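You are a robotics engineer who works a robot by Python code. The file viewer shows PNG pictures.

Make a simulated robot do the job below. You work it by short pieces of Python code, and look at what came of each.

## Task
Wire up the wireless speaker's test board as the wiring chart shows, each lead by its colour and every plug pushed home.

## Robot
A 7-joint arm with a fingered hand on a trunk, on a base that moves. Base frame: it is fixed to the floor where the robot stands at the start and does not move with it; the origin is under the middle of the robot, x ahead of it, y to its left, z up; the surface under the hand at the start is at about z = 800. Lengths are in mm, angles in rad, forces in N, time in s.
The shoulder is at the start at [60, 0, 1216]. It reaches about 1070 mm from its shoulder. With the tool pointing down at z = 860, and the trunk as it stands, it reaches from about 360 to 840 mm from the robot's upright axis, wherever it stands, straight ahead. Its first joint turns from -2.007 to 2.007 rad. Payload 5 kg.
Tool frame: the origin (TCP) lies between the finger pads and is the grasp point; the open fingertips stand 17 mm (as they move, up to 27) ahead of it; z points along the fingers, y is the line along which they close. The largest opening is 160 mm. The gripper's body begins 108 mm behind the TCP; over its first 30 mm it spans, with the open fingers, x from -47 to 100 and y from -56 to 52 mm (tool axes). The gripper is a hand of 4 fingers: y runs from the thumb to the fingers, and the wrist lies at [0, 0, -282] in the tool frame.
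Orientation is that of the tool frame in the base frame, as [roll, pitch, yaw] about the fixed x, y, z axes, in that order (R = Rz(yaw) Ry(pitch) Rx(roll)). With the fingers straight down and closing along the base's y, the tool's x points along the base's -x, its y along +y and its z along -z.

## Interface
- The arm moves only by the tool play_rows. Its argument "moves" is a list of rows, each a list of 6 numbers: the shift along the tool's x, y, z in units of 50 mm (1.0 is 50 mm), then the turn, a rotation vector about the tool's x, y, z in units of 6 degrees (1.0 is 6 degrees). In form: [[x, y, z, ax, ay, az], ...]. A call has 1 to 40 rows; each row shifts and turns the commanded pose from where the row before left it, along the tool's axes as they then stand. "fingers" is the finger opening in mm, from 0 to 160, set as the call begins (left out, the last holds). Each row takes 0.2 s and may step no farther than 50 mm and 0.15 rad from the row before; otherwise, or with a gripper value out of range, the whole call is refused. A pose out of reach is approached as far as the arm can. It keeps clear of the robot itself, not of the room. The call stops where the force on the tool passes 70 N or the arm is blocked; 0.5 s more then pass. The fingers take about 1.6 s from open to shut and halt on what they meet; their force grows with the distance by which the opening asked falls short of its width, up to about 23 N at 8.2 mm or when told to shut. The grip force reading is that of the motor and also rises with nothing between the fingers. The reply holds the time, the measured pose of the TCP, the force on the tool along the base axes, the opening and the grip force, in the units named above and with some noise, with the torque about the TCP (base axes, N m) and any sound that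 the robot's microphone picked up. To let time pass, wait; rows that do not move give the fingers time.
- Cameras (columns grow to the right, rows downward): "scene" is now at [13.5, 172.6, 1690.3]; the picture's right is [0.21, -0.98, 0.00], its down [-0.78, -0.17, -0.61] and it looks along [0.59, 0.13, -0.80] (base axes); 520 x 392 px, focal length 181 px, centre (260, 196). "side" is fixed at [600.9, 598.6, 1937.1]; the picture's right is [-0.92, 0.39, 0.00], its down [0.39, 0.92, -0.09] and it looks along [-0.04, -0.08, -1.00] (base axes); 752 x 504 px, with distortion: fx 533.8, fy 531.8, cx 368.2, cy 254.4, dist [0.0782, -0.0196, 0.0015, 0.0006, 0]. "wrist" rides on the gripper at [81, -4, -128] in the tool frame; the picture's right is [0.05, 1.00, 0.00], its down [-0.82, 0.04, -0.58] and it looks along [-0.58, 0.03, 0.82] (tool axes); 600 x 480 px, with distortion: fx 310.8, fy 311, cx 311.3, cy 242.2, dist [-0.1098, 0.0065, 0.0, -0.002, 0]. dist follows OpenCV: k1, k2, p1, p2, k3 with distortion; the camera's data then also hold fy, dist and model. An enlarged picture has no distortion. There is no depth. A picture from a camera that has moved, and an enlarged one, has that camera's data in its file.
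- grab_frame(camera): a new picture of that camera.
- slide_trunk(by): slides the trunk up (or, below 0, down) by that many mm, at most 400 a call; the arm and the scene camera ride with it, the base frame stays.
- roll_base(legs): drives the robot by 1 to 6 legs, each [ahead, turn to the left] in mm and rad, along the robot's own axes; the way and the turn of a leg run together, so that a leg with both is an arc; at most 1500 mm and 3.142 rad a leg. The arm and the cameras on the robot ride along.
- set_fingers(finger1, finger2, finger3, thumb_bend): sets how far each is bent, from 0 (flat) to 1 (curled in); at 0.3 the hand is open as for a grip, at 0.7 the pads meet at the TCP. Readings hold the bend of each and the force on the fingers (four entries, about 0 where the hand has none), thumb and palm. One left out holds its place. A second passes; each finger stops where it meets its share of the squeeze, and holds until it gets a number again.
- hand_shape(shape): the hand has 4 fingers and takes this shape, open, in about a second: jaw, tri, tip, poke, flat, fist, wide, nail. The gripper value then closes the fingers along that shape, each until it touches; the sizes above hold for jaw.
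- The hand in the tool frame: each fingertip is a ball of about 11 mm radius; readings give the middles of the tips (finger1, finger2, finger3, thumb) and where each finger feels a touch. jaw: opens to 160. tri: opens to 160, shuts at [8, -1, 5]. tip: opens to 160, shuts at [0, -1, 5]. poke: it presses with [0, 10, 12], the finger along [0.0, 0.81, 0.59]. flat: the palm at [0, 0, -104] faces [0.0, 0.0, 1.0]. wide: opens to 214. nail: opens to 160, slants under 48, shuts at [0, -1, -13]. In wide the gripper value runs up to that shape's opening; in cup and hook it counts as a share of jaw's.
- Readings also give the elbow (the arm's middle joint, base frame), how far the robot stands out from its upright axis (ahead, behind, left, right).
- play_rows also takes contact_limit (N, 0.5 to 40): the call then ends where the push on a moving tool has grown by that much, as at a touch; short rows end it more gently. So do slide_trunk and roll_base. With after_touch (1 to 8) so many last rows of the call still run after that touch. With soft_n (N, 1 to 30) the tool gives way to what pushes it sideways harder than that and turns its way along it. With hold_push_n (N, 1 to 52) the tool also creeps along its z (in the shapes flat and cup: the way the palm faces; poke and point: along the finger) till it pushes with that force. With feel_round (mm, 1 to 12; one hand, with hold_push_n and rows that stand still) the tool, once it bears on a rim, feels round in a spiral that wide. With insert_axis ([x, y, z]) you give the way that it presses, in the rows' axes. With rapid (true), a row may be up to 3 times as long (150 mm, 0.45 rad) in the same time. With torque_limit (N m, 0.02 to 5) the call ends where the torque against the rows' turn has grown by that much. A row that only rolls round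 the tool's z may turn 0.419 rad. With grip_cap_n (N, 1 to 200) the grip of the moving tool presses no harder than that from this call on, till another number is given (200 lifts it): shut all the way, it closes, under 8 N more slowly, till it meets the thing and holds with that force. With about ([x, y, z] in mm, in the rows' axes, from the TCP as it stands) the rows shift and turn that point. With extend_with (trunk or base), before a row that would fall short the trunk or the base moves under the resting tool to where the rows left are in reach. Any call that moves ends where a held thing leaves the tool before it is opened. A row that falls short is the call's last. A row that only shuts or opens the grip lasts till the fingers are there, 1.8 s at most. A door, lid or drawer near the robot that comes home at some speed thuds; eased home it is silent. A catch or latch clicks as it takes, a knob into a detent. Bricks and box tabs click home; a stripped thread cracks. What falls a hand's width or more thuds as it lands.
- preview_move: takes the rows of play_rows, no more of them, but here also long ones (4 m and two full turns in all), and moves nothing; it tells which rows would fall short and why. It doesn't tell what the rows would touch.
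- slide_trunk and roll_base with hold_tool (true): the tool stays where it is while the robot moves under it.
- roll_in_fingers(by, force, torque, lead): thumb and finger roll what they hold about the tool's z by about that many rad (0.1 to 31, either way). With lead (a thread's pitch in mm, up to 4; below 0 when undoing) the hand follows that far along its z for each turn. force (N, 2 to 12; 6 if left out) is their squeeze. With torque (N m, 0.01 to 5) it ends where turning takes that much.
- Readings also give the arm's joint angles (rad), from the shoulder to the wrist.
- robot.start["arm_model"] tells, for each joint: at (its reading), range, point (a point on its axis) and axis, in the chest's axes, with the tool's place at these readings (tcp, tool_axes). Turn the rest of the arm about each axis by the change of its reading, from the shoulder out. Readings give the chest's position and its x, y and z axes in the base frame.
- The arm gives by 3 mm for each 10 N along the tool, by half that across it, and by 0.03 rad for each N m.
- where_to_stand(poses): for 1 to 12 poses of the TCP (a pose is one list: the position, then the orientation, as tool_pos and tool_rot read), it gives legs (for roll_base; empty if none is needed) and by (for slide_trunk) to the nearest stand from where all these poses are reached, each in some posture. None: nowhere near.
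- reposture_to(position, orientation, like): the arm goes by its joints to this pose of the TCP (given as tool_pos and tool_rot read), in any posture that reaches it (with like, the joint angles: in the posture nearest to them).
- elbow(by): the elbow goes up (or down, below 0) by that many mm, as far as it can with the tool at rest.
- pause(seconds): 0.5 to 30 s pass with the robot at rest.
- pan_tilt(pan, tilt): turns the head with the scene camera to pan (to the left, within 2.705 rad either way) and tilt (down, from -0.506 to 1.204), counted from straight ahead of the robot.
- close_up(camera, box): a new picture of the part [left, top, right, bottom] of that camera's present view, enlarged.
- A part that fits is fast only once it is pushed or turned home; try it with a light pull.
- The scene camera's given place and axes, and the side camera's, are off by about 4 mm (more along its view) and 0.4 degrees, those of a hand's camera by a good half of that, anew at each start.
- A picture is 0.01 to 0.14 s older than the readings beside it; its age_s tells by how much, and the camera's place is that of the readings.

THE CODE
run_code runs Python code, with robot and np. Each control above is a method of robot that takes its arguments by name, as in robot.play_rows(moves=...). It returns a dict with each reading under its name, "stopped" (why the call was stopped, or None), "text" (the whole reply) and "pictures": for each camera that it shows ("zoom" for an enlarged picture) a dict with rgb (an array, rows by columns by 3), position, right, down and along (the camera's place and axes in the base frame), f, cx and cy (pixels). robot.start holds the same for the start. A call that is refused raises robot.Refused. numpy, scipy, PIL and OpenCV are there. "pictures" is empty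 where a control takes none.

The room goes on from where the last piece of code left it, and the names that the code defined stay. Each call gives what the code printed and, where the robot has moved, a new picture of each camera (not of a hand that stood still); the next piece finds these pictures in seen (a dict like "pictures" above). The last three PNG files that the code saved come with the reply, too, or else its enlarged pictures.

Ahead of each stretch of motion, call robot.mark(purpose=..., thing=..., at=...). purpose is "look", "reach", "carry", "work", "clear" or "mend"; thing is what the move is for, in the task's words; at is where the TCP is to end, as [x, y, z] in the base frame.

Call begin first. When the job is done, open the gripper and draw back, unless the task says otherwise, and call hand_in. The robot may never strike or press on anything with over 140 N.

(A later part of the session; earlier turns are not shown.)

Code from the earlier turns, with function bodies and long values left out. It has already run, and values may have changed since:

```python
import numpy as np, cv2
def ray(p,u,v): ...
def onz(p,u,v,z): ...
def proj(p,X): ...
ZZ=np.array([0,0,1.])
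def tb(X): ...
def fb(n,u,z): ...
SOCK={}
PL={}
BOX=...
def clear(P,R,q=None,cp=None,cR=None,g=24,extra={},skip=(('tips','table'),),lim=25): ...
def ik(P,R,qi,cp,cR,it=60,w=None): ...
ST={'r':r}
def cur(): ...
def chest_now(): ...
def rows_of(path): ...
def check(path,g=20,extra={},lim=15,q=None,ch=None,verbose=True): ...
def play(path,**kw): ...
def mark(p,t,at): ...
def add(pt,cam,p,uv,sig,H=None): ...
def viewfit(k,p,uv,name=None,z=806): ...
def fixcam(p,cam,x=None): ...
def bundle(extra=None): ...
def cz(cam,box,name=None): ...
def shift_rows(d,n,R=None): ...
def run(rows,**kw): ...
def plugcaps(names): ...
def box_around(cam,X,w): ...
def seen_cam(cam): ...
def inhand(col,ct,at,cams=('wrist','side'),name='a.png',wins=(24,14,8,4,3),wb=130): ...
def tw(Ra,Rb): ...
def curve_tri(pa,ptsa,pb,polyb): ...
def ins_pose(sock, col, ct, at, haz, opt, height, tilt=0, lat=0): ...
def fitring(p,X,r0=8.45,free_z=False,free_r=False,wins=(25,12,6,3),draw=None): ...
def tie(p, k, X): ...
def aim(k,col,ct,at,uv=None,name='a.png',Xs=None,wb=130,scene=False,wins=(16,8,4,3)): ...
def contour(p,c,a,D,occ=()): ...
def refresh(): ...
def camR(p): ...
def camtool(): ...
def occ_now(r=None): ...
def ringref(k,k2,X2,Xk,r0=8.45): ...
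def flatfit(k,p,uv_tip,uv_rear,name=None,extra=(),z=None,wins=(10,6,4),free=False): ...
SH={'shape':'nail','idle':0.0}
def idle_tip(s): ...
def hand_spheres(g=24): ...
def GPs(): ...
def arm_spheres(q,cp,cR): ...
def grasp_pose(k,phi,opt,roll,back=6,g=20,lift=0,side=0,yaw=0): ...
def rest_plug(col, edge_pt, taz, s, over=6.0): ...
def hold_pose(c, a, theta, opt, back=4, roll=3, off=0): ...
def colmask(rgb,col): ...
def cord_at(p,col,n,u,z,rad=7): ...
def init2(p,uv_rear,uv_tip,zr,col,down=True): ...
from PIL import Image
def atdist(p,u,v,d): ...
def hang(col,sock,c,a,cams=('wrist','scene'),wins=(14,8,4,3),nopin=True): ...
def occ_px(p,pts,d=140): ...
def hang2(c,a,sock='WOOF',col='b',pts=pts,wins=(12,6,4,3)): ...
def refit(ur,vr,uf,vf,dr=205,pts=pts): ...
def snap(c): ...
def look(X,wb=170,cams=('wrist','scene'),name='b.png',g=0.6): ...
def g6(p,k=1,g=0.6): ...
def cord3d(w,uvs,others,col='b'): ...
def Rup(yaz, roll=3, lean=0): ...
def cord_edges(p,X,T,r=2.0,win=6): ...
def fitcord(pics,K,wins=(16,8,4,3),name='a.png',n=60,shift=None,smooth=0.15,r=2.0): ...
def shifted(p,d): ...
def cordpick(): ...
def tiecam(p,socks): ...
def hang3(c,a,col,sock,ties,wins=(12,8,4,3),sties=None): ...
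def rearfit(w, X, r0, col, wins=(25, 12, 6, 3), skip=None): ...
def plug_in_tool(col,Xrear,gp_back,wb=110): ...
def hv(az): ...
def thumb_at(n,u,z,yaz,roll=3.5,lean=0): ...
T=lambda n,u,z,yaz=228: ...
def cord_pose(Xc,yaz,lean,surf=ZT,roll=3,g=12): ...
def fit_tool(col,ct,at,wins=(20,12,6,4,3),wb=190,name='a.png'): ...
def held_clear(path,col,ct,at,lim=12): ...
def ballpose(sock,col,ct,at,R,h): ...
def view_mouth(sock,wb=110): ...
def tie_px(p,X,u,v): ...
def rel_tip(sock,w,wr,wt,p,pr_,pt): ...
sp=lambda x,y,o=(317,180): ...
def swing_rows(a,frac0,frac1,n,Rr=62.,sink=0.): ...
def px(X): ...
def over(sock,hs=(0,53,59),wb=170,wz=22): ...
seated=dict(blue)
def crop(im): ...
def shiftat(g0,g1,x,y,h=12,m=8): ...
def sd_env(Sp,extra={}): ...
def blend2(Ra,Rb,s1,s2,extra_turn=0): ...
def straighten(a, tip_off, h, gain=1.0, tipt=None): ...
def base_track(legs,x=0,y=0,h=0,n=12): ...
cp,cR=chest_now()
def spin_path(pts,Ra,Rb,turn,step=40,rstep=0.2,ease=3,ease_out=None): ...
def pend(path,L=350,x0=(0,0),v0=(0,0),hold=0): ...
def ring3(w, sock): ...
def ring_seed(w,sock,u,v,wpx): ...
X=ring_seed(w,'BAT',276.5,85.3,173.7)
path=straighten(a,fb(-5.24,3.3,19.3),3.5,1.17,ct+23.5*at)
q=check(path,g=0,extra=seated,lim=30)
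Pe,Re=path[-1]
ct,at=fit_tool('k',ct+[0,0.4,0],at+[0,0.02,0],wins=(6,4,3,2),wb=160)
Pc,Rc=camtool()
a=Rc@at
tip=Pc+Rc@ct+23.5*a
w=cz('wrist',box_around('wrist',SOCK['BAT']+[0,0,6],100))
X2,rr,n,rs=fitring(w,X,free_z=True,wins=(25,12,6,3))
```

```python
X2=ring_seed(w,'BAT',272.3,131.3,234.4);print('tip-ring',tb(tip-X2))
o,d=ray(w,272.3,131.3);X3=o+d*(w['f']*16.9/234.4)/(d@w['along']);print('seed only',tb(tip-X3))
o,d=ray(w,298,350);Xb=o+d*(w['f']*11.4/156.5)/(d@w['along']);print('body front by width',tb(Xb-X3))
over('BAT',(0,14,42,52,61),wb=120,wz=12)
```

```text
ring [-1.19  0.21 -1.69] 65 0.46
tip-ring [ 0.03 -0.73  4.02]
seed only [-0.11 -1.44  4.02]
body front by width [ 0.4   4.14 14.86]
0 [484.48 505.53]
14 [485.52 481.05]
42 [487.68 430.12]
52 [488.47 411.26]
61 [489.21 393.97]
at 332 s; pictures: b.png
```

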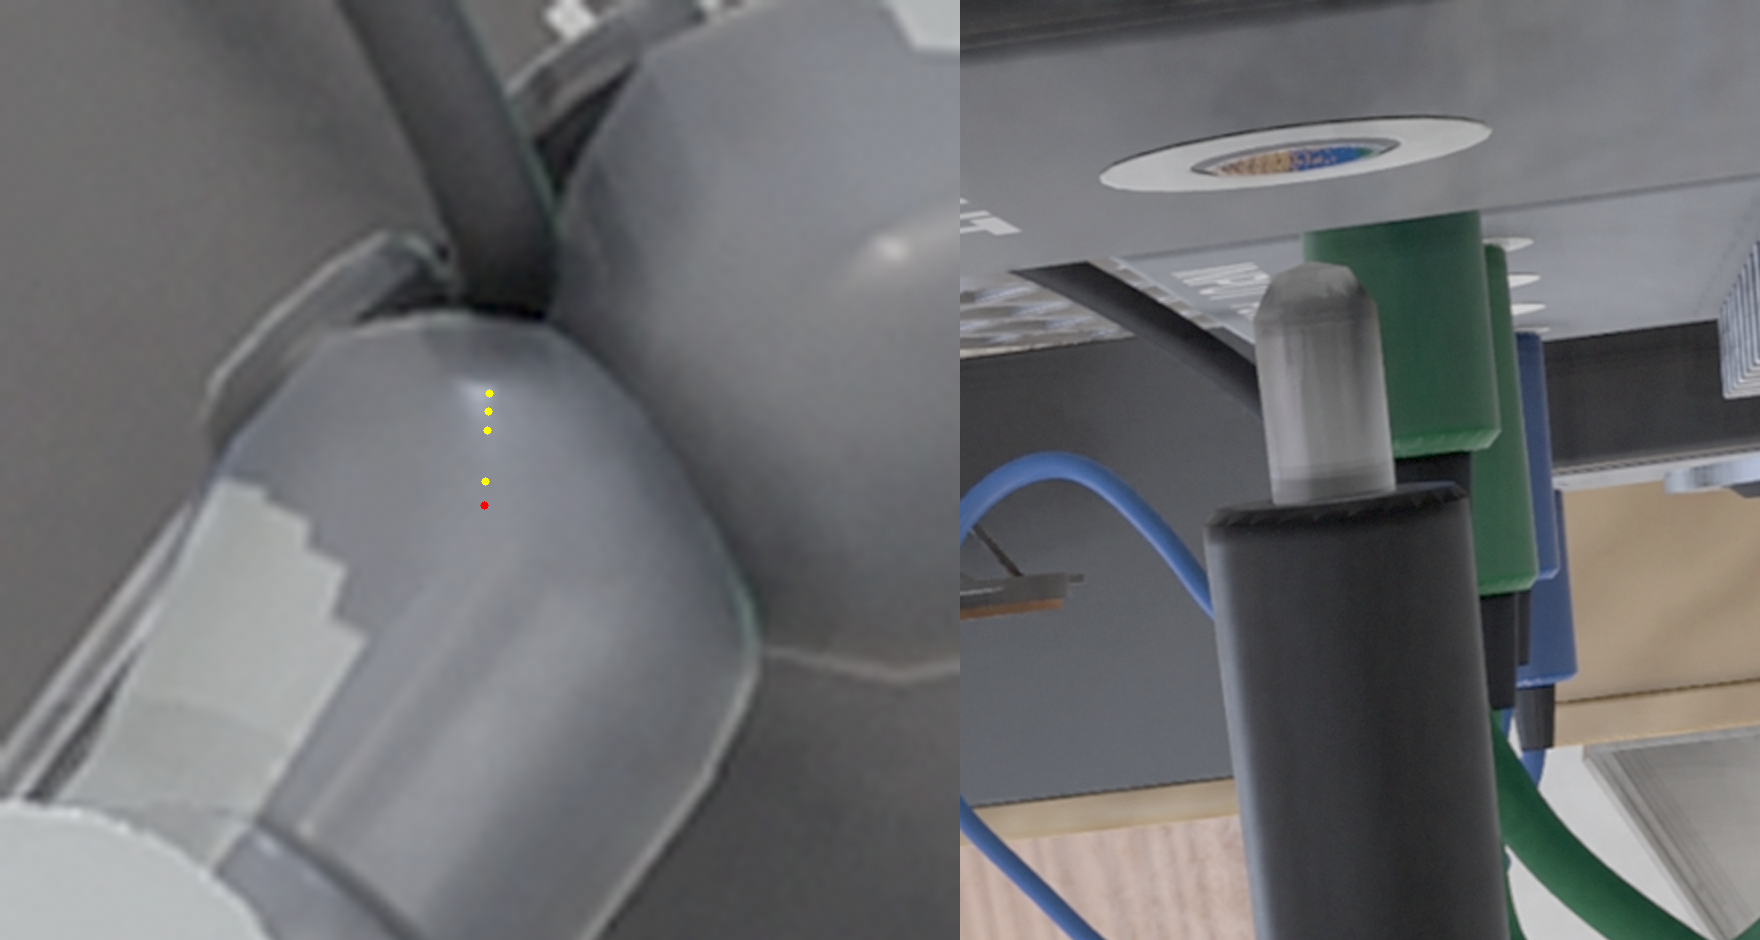

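```python
mark('work','black plug into BATTERY OUT',SOCK['BAT']+[0,0,45])
r=run(shift_rows(fb(0,-0.3,-7.5),5),contact_limit=2.5)
over('BAT',(0,14,42,52,61),wb=120,wz=12)
```

```text
t 333.9 stop stopped in row 5: the force on the tool changed by as much as was asked; the commanded pose now lies on the row's line, as far along as the tool got | pos [721.4  291.33 915.4 ] F [ 0.67 -0.78  2.3 ] M [0.04, 0.01, 0.03] gap 0.1 gf 15.2 [0.0, 0.0, 0.1, 0.1, 0.0, 0.0]
  tips [[28.9, 95.4, 4.0], [-0.1, 7.2, -11.2], [-30.7, 106.2, -0.7], [0.0, -12.2, -13.0]] q [-0.401, 1.157, 0.229, 1.646, -1.77, 2.039, 0.85] chest z 1215.7
   ["joints allow a turn about the tool's z of: [2.618, -3.84]", "stopped in row 5: the force on the tool changed by as much as was asked; the commanded pose now lies on the row's line, as far along as the tool got"]
0 [484.48 505.53]
14 [485.52 481.05]
42 [487.68 430.12]
52 [488.47 411.26]
61 [489.21 393.97]
at 334 s; pictures: scene, wrist, side, b.png
```

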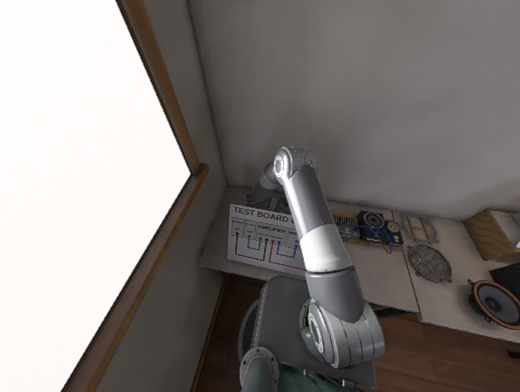

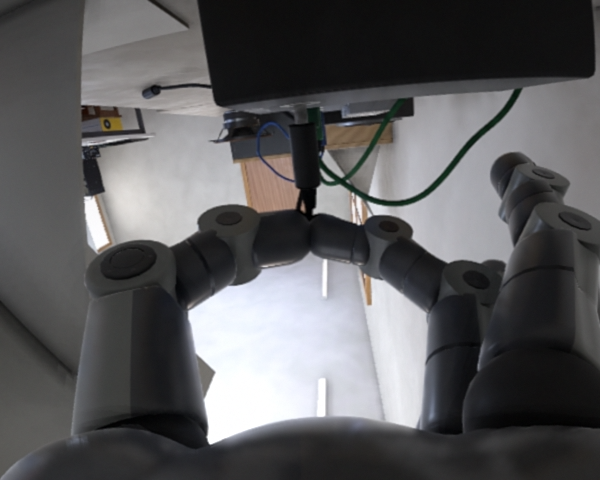

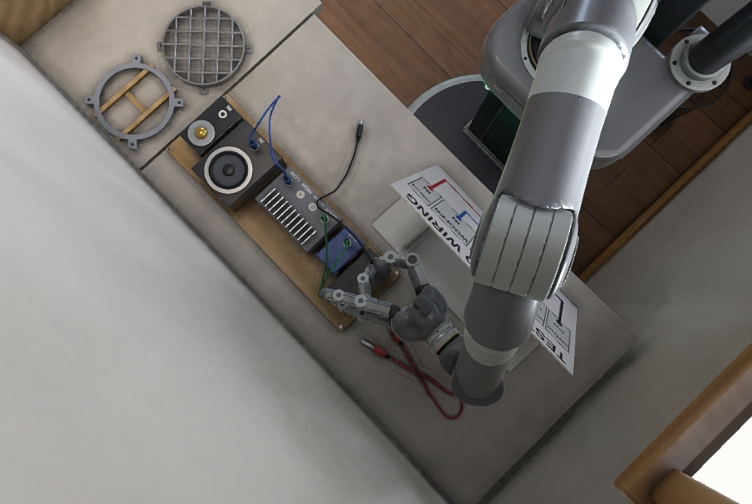

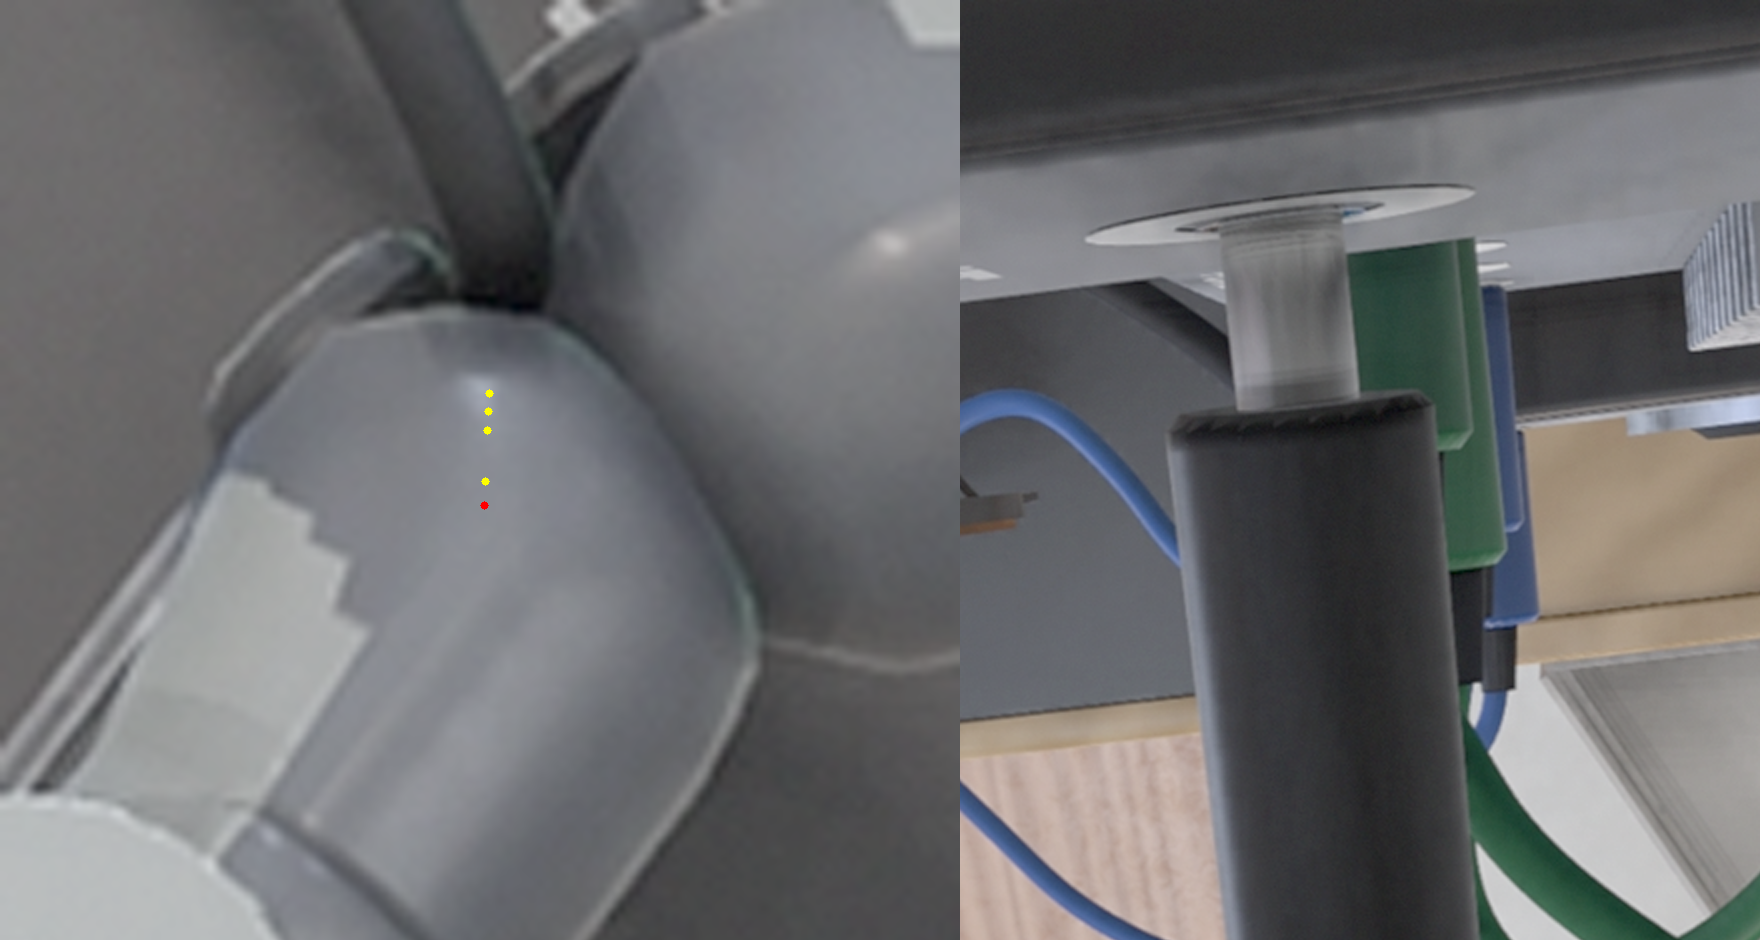

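```python
r=run(shift_rows(fb(0.5,0,-15.5),8),contact_limit=17,grip_cap_n=22)
over('BAT',(0,28,38,45),wb=150,wz=16)
```

```text
t 336.2 stop stopped in row 8: the force on the tool changed by as much as was asked; the commanded pose now lies on the row's line, as far along as the tool got | pos [722.72 292.87 908.5 ] F [-0.57  1.6   3.  ] M [0.0, 0.03, 0.01] gap 0.1 gf 22.0 [0.0, 0.0, 0.1, 0.1, 0.1, 0.0]
  tips [[28.9, 95.4, 4.0], [-0.1, 7.2, -11.2], [-30.7, 106.2, -0.7], [0.3, -10.9, -12.8]] q [-0.407, 1.176, 0.225, 1.632, -1.766, 2.033, 0.86] chest z 1215.6
   ["joints allow a turn about the tool's z of: [2.618, -3.84]", 'heard: snap', "stopped in row 8: the force on the tool changed by as much as was asked; the commanded pose now lies on the row's line, as far along as the tool got"]
0 [484.48 505.53]
28 [486.58 455.92]
38 [487.36 437.56]
45 [487.91 424.5 ]
at 336 s; pictures: scene, wrist, side, b.png
```

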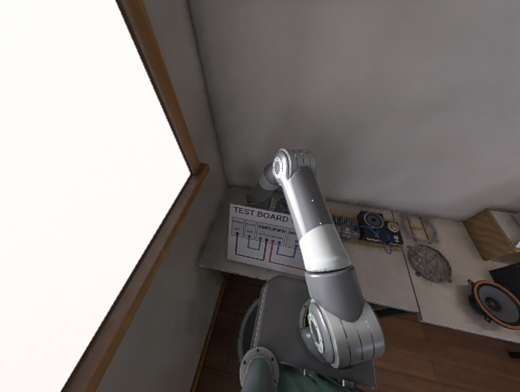

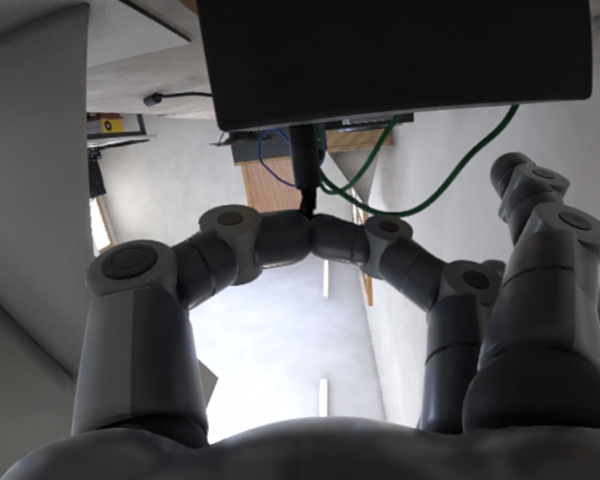

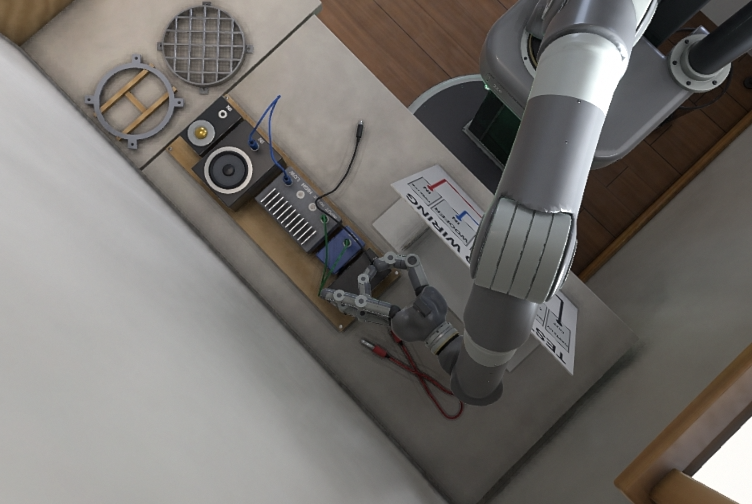

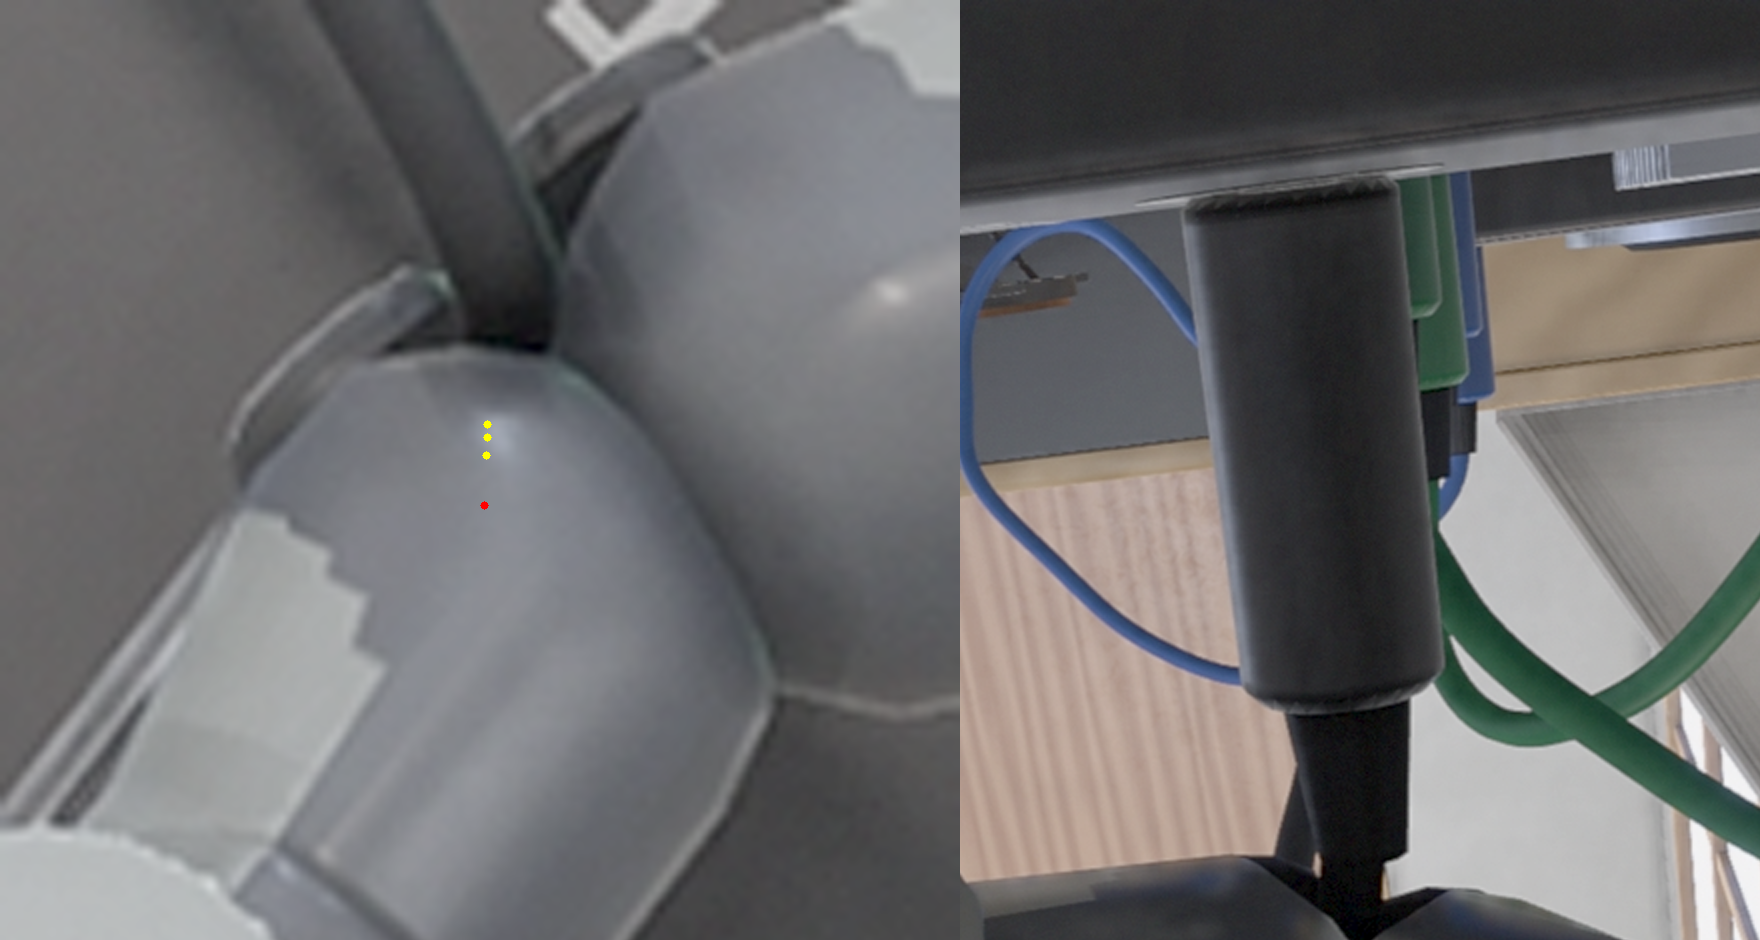

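```python
mark('work','light pull on the black plug in BATTERY OUT',cur()[0]+[0,0,2])
r=run(shift_rows(fb(0,-0.5,4),3),contact_limit=6)
over('BAT',(0,28,38,45),wb=150,wz=16)
p=cz('side',box_around('side',fb(565,85,805),100));ST['pics']=[p];Image.fromarray(g6(p,2)).save('a.png')
```

```text
t 337.3 stop None | pos [722.36 293.32 909.4 ] F [ 0.01 -0.54 -2.4 ] M [-0.02, 0.0, 0.03] gap 0.1 gf 15.1 [0.0, 0.0, 0.1, 0.1, 0.1, 0.1]
  tips [[29.4, 92.9, 5.0], [-0.1, 7.2, -11.2], [-30.4, 102.7, 1.9], [0.3, -10.9, -12.8]] q [-0.405, 1.171, 0.223, 1.637, -1.765, 2.032, 0.86] chest z 1215.7
   ["joints allow a turn about the tool's z of: [2.618, -3.84]"]
0 [484.48 505.53]
28 [486.58 455.92]
38 [487.36 437.56]
45 [487.91 424.5 ]
at 337 s; pictures: scene, wrist, side, b.png, a.png
```

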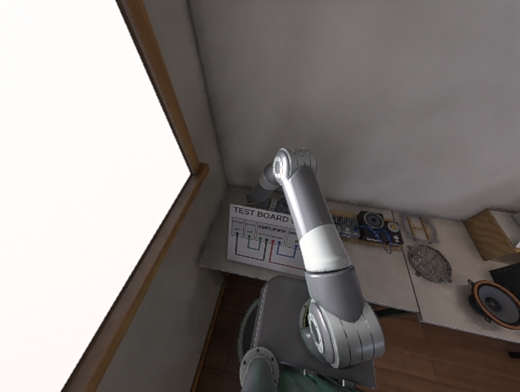

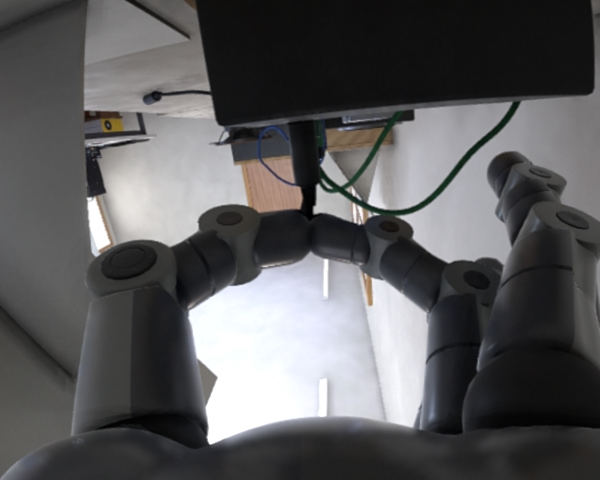

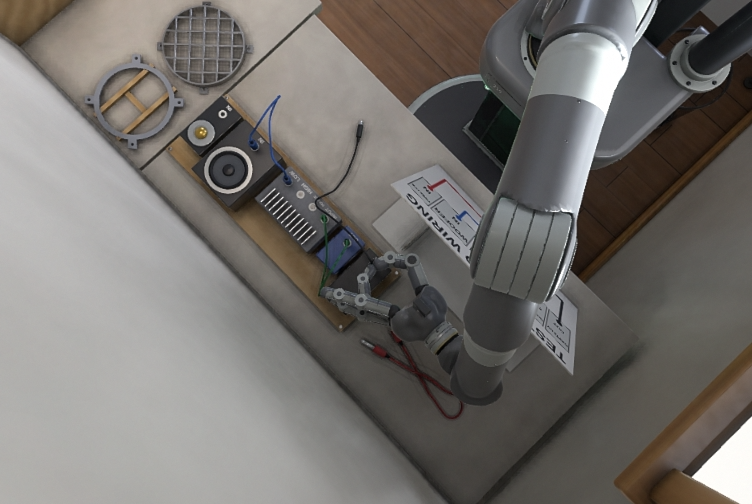

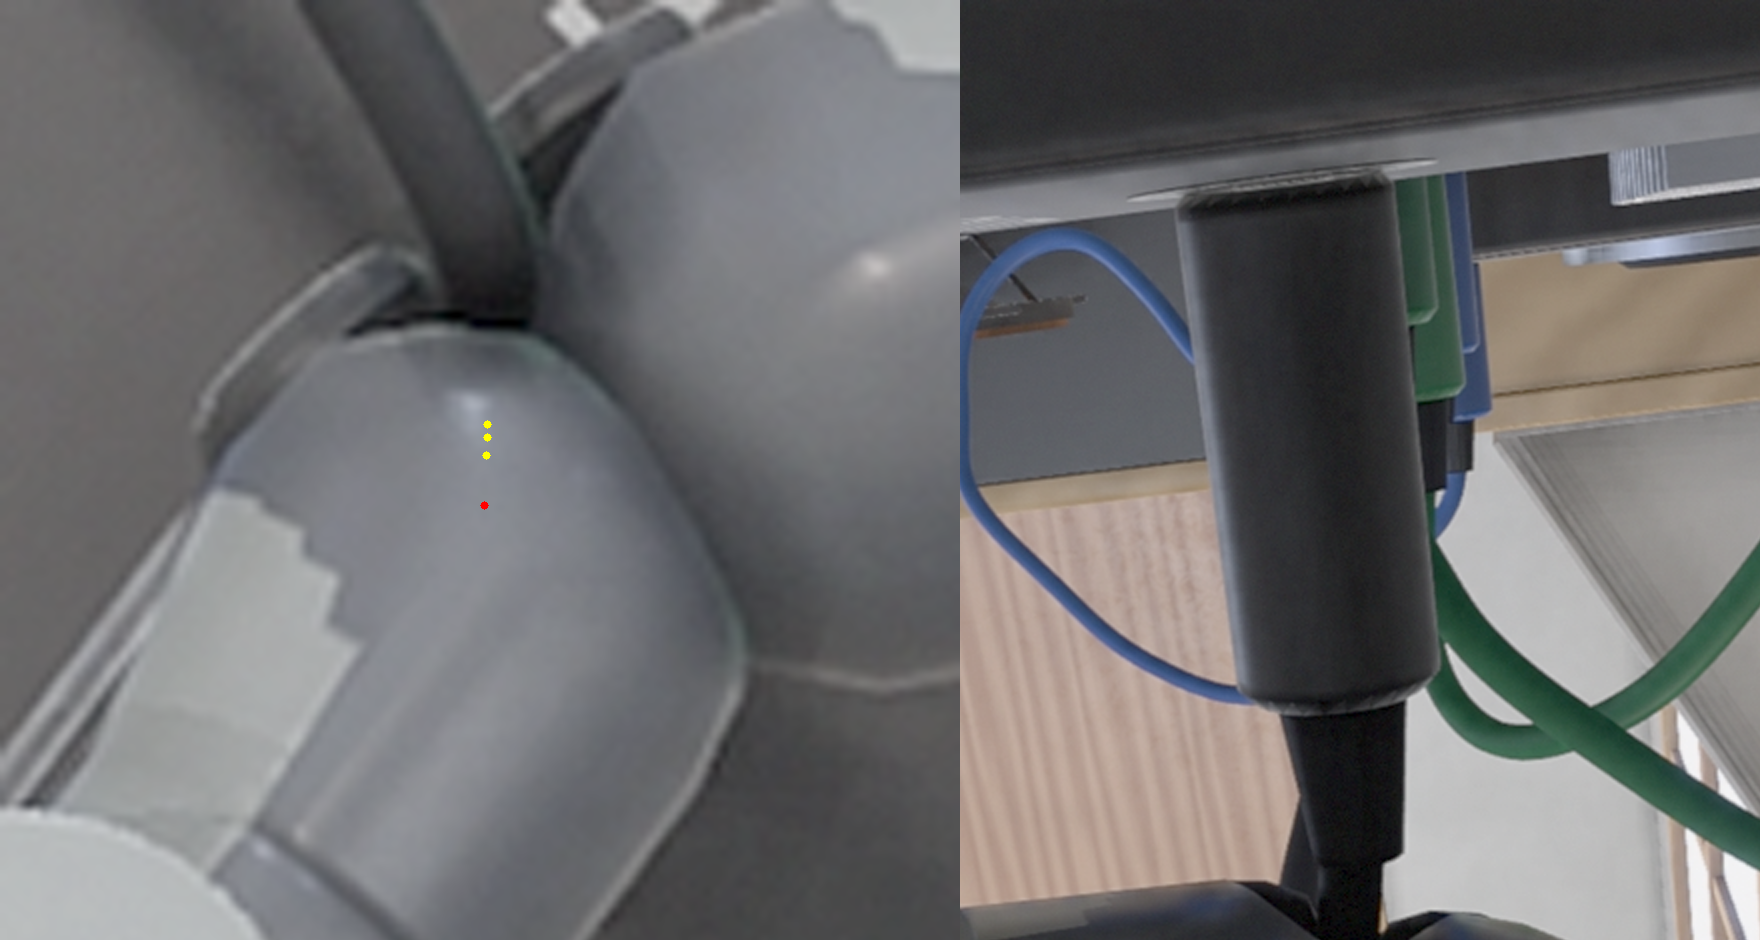

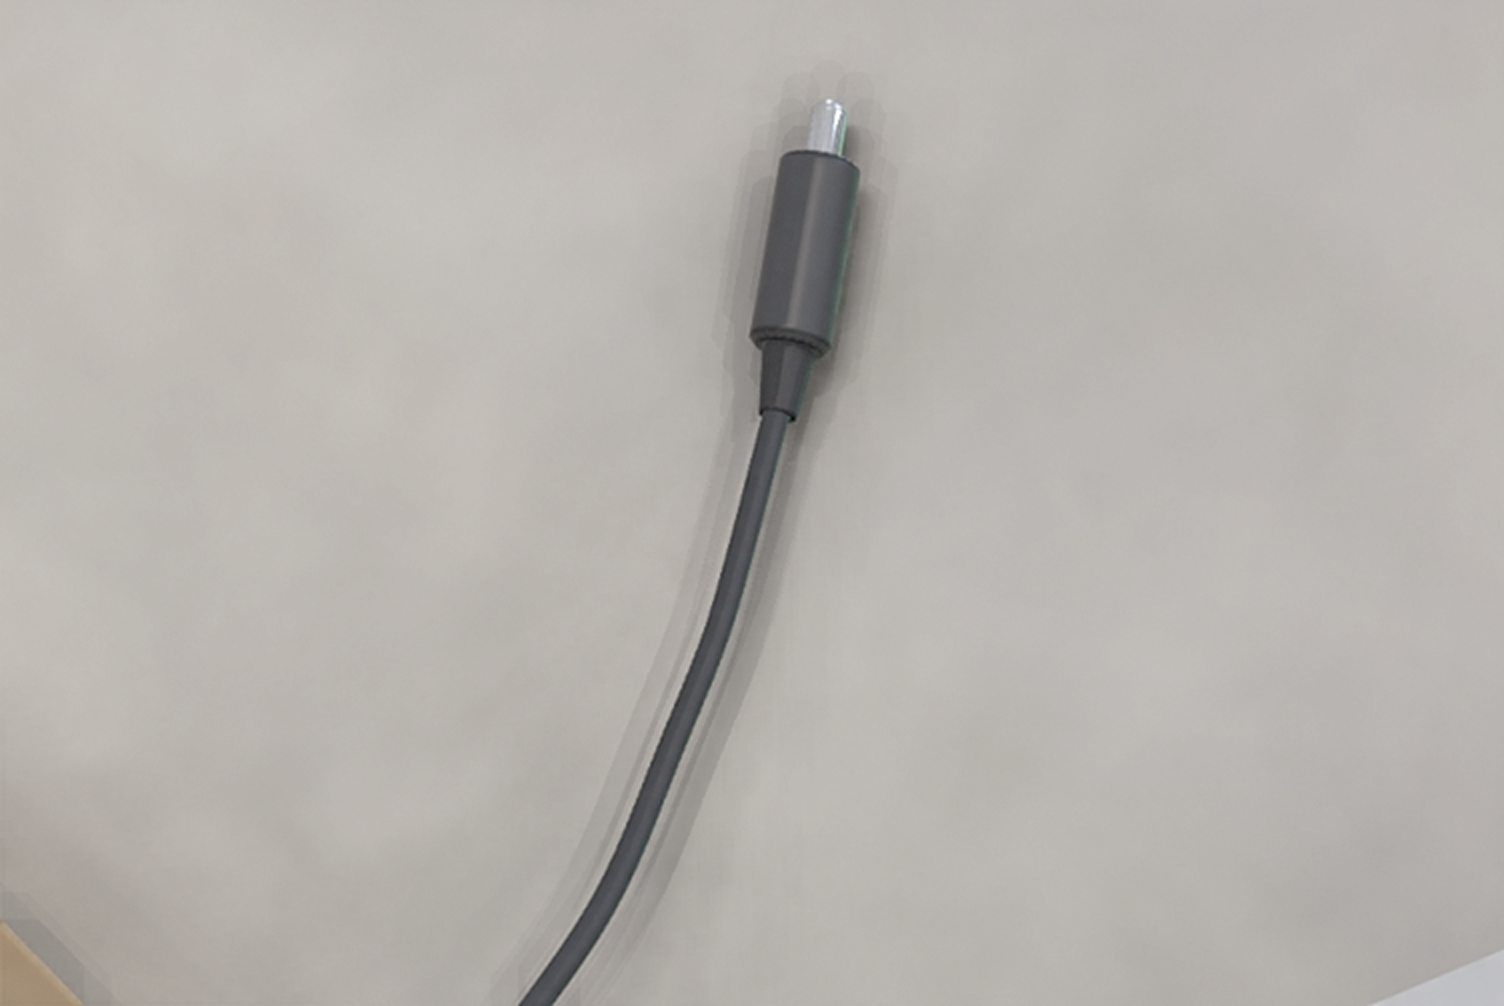

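```python
p=ST['pics'][0];flatfit('k2',p,(415.5,50),(394.5,171))
c,t=PL['k2']['c'],PL['k2']['t'];Xc=c-34.5*t;Xc[2]=803.5;print(tb(Xc))
seated['BATp']=((724.4,298.8,861),(724.4,298.8,892),6);seated['k1']=((724.4,298.8,895),(715,260,935),3);seated['k2']=((715,260,935),(715,140,885),3);seated['k3']=((715,140,885),(650,115,815),3)
SH['idle']=0;cp,cR=chest_now();P0,R0=cur()
Pk,Rk=cord_pose(Xc,126,-14,roll=4)
pts=[(0,0,P0),(0.02,0,P0-R0[:,2]*28+[0,0,10]),(0.35,0.1,fb(748,305,1000)),(0.7,0.35,fb(750,205,1030)),(0.9,0.65,fb(700,105,1000)),(0.98,0.92,fb(610,75,915)),(1,1,Pk+fb(0,-2,30))]
path=spin_path(pts,R0,Rk,0,step=34,rstep=0.125);q=check(path,g=16,extra=seated,lim=28)
q2,e=ik(Pk,Rk,q,cp,cR);print(q2,clear(Pk,Rk,q2,cp,cR,g=13,extra=seated,lim=30))
print(robot.preview_move(moves=rows_of(path))['text'])
```

```text
fit c [534.21  63.53 804.3 ] a [-0.808, -0.589, -0.0] r 5.70 n 86 med res 0.26 shift 
k2 az 216
[562.1   83.85 803.5 ]
rows 32 q end [ 1.03  0.86  0.65  2.25 -1.41  0.86 -1.85] 
 near: [(7.5, 0, ('tips', 'k1')), (8.4, 0, ('tips', 'BATp')), (12.6, 32, ('f3', 'chart')), (17.0, 0, ('dist', 'BATp')), (17.2, 0, ('dist', 'k1')), (18.8, 0, ('fore', 'chart')), (20.5, 25, ('f1', 'chart'))]
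[ 0.98  0.93  0.6   2.23 -1.47  0.83 -1.77] [(2.9, 'dist', 'table'), (3.3, 'knuck', 'table'), (5.1, 'pinch', 'table'), (7.1, 'f3', 'table'), (15.9, 'f3', 'cbase'), (17.7, 'f3', 'chart'), (21.6, 'f1', 'table')]
every row is in reach
fingertips at the last pose, as now bent (base frame): [[403.0, 298.0, 841.0], [493.0, 278.0, 843.0], [426.0, 353.0, 830.0], [508.0, 269.0, 844.0]]
at 337 s; pictures: scene, wrist, side
```

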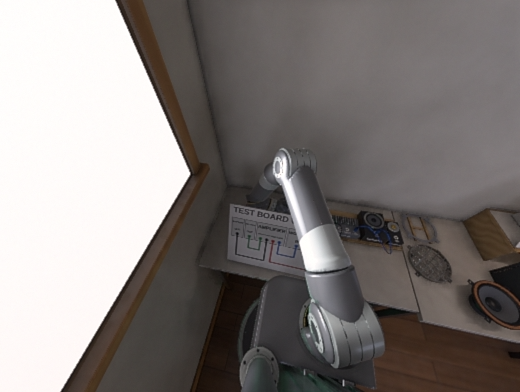

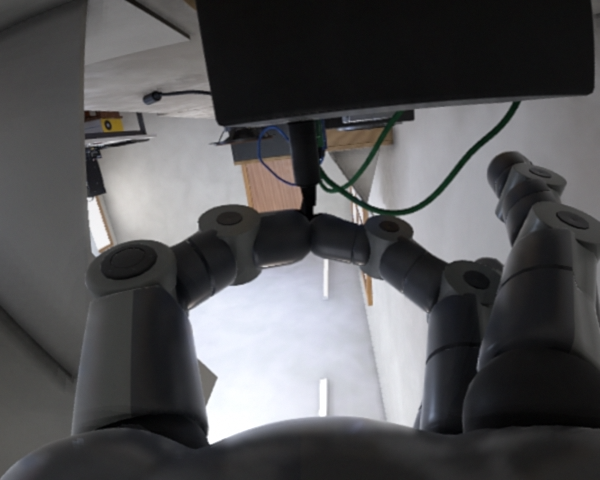

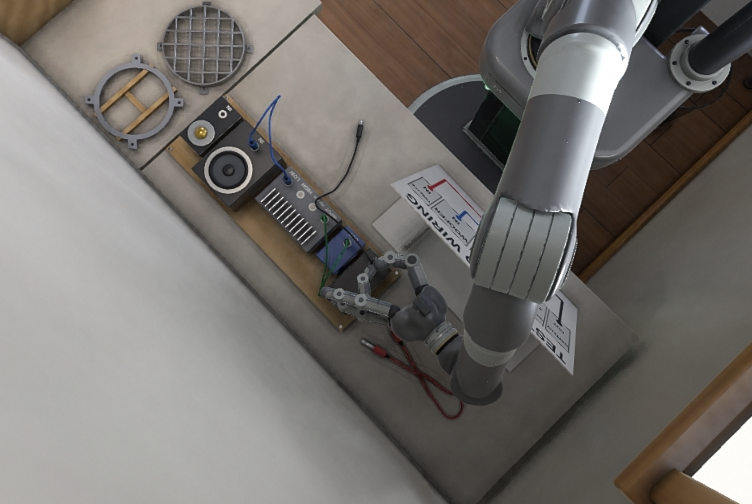

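```python
pts[-2]=(0.98,0.92,fb(610,66,915));pts[-1]=(1,1,Pk+fb(2,-5,28))
path=spin_path(pts,R0,Rk,0,step=34,rstep=0.125);q=check(path,g=16,extra=seated,lim=24);rows=rows_of(path)
mark('reach','second black plug',Pk)
r=run([[0]*6]+rows,fingers=15)
w=cz('wrist',box_around('wrist',Xc+t*12,280));Image.fromarray(g6(w,2)).save('b.png');ST['pics']=[w]
print([proj(w,c+s_*t) for s_ in(23.5,-14)])
p=cz('side',box_around('side',fb(700,200,860),200));Image.fromarray(g6(p,2)).save('a.png')
```

```text
rows 32 q end [ 1.03  0.87  0.65  2.24 -1.41  0.86 -1.85] 
 near: [(7.5, 0, ('tips', 'k1')), (8.4, 0, ('tips', 'BATp')), (16.1, 32, ('f3', 'chart')), (17.0, 0, ('dist', 'BATp')), (17.2, 0, ('dist', 'k1')), (18.8, 0, ('fore', 'chart'))]
t 344.9 stop None | pos [563.53  76.34 830.3 ] F [0.5  0.77 0.1 ] M [0.03, 0.0, 0.04] gap 15.8 gf 0.0 [0.0, 0.1, 0.1, 0.0, 0.0, 0.0]
  tips [[30.2, 123.6, -14.8], [0.1, 17.8, -12.8], [-30.0, 122.5, -12.3], [0.0, -21.1, -13.5]] q [1.021, 0.866, 0.641, 2.234, -1.401, 0.867, -1.868] chest z 1217.5
   ["joints allow a turn about the tool's z of: [6.283, -1.047]"]
[array([309. ,  65.8]), array([298.49, 216.91])]
at 345 s; pictures: scene, wrist, side, b.png, a.png
```

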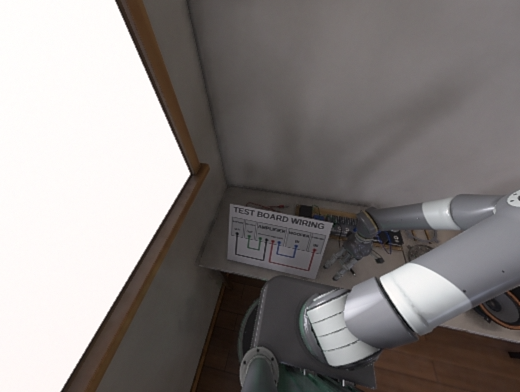

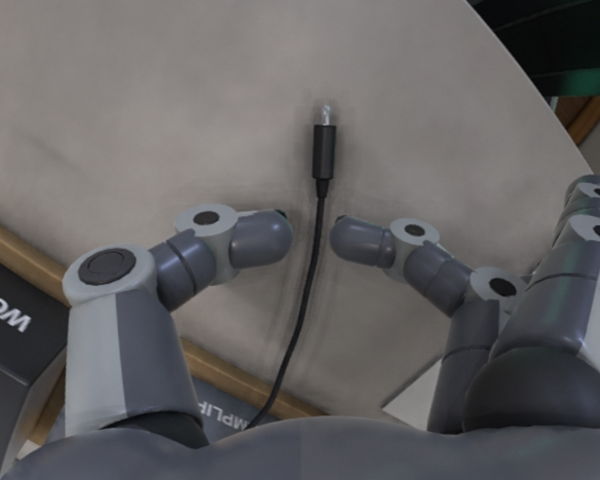

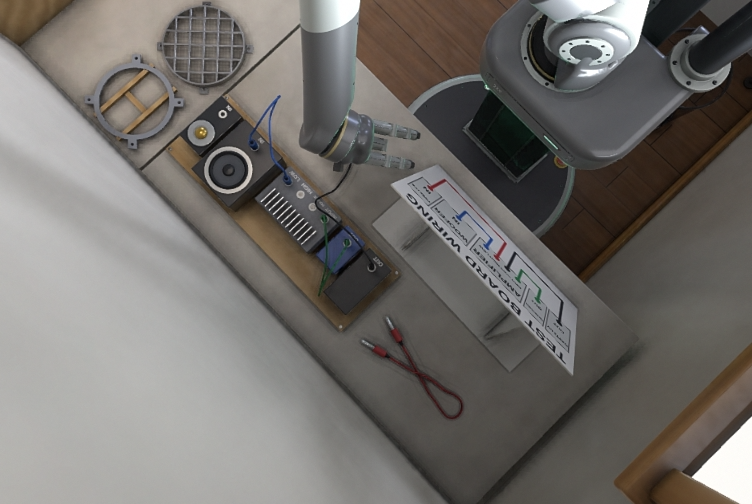

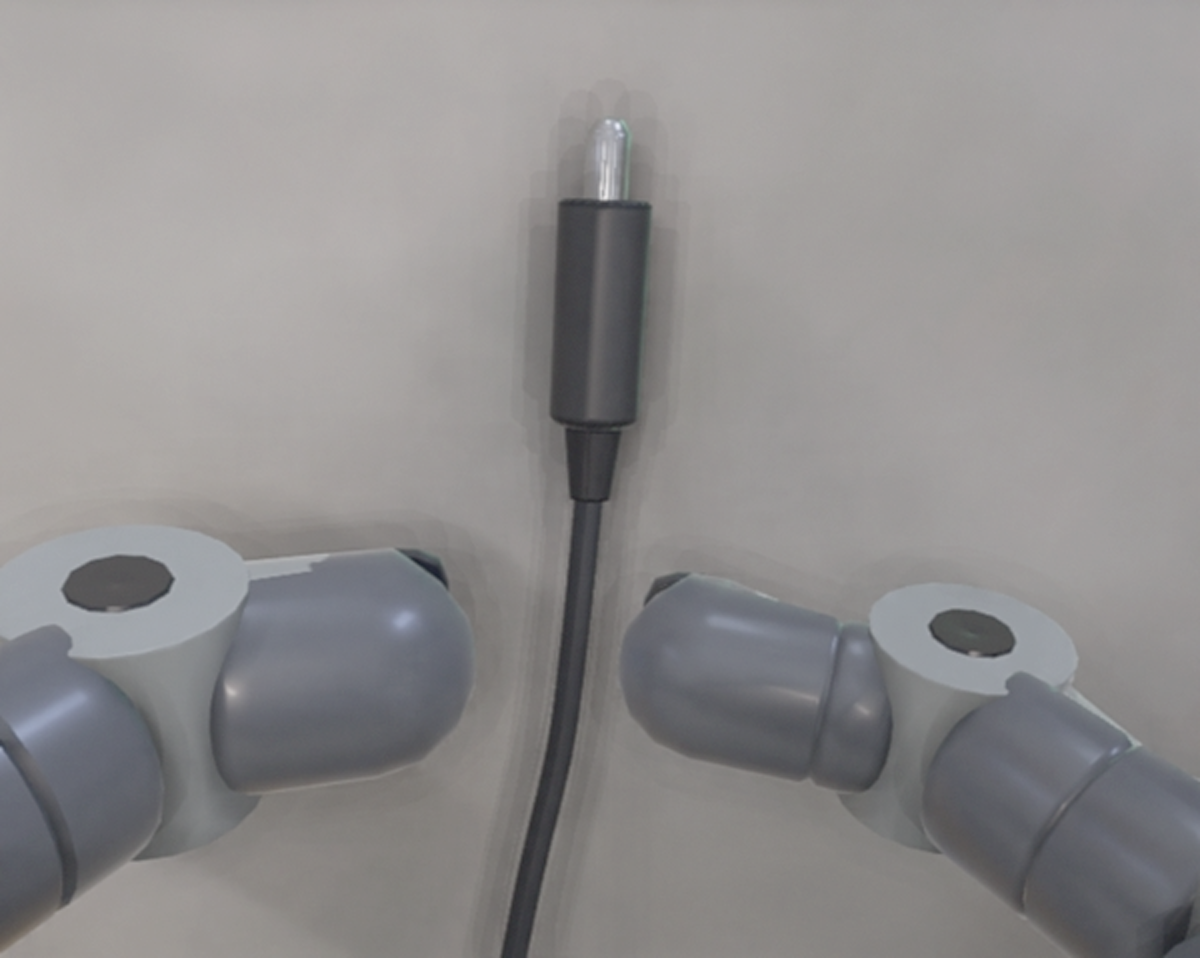

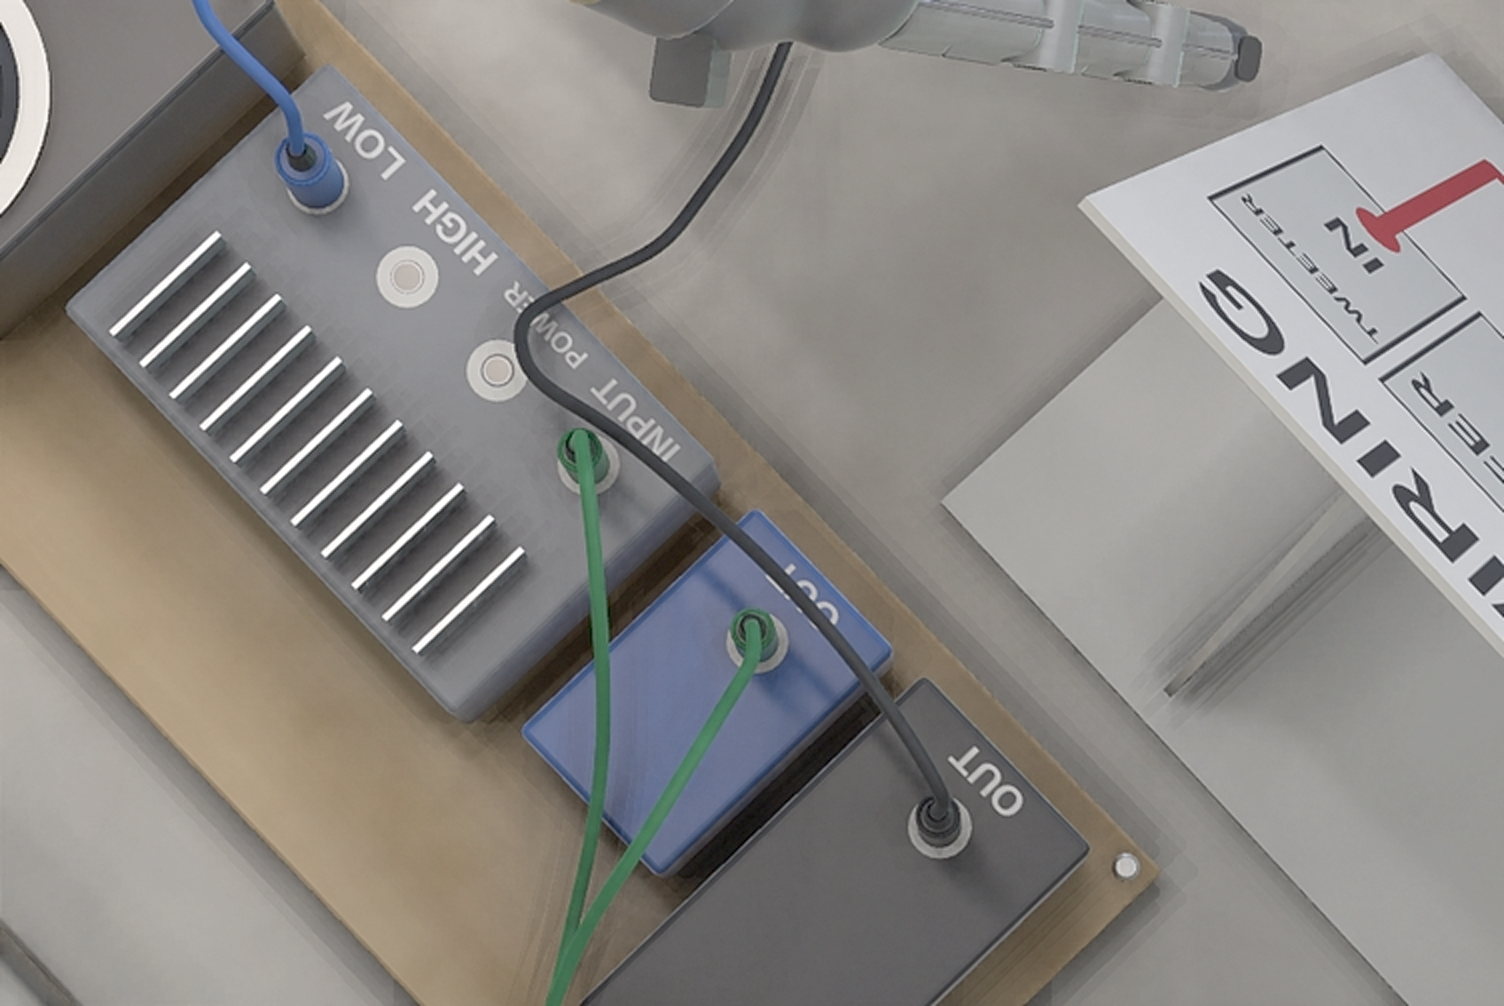

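```python
w=ST['pics'][0]
flatfit('k2',w,(305.5,59),(296.5,213),name='a.png',free=True)
c,t=PL['k2']['c'],PL['k2']['t'];Pc,Rc=camtool();P,R=cur();print('camtool-tool',tb(Pc-P))
Xc=onz(w,289.5,285,c[2]);Xc=Xc+t*(((c-24*t-Xc)@t)-10.5);print('Xc',tb(Xc))
Pk,Rk=cord_pose(Xc,126,-14,roll=4);d=Pk-Pc;d[2]=Pk[2]-P[2];print(tb(d));dh=d*[1,1,0]
if np.linalg.norm(dh)<12:
    rows=shift_rows(dh*0.6+[0,0,-7],1)+shift_rows(dh*0.4+[0,0,-9],1)+shift_rows([0,0,d[2]+16+4],2)+shift_rows([0,0,-8],5)
    r=run(rows,contact_limit=2.5)
    w=cz('wrist',box_around('wrist',Xc+t*8,240));Image.fromarray(g6(w,2)).save('b.png')
```

```text
fit c [533.53  61.92 803.65] a [-0.811, -0.577, -0.098] r 5.70 n 93 med res 0.36 shift 
k2 az 215
camtool-tool [ 0.29 -1.    0.68]
Xc [561.68  82.16 803.63]
[ -3.73   7.76 -29.54]
t 347.5 stop stopped in row 9: the force on the tool changed by as much as was asked; the commanded pose now lies on the row's line, as far along as the tool got | pos [560.52  85.38 801.2 ] F [-0.08  1.21  1.5 ] M [-0.02, -0.03, 0.01] gap 16.0 gf 0.1 [0.1, 0.0, 0.1, 0.0, 1.2, 0.0]
  tips [[30.2, 123.6, -14.8], [0.1, 17.8, -12.8], [-30.0, 122.5, -12.3], [0.3, -20.2, -13.8]] q [0.97, 0.929, 0.585, 2.225, -1.47, 0.822, -1.766] chest z 1217.4
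   ['touch: [-, -, -, [-7.5, -21.4, -3.1]]', "joints allow a turn about the tool's z of: [6.283, -1.222]", "stopped in row 9: the force on the tool changed by as much as was asked; the commanded pose now lies on the row's line, as far along as the tool got"]
at 348 s; pictures: scene, wrist, side, a.png, b.png
```

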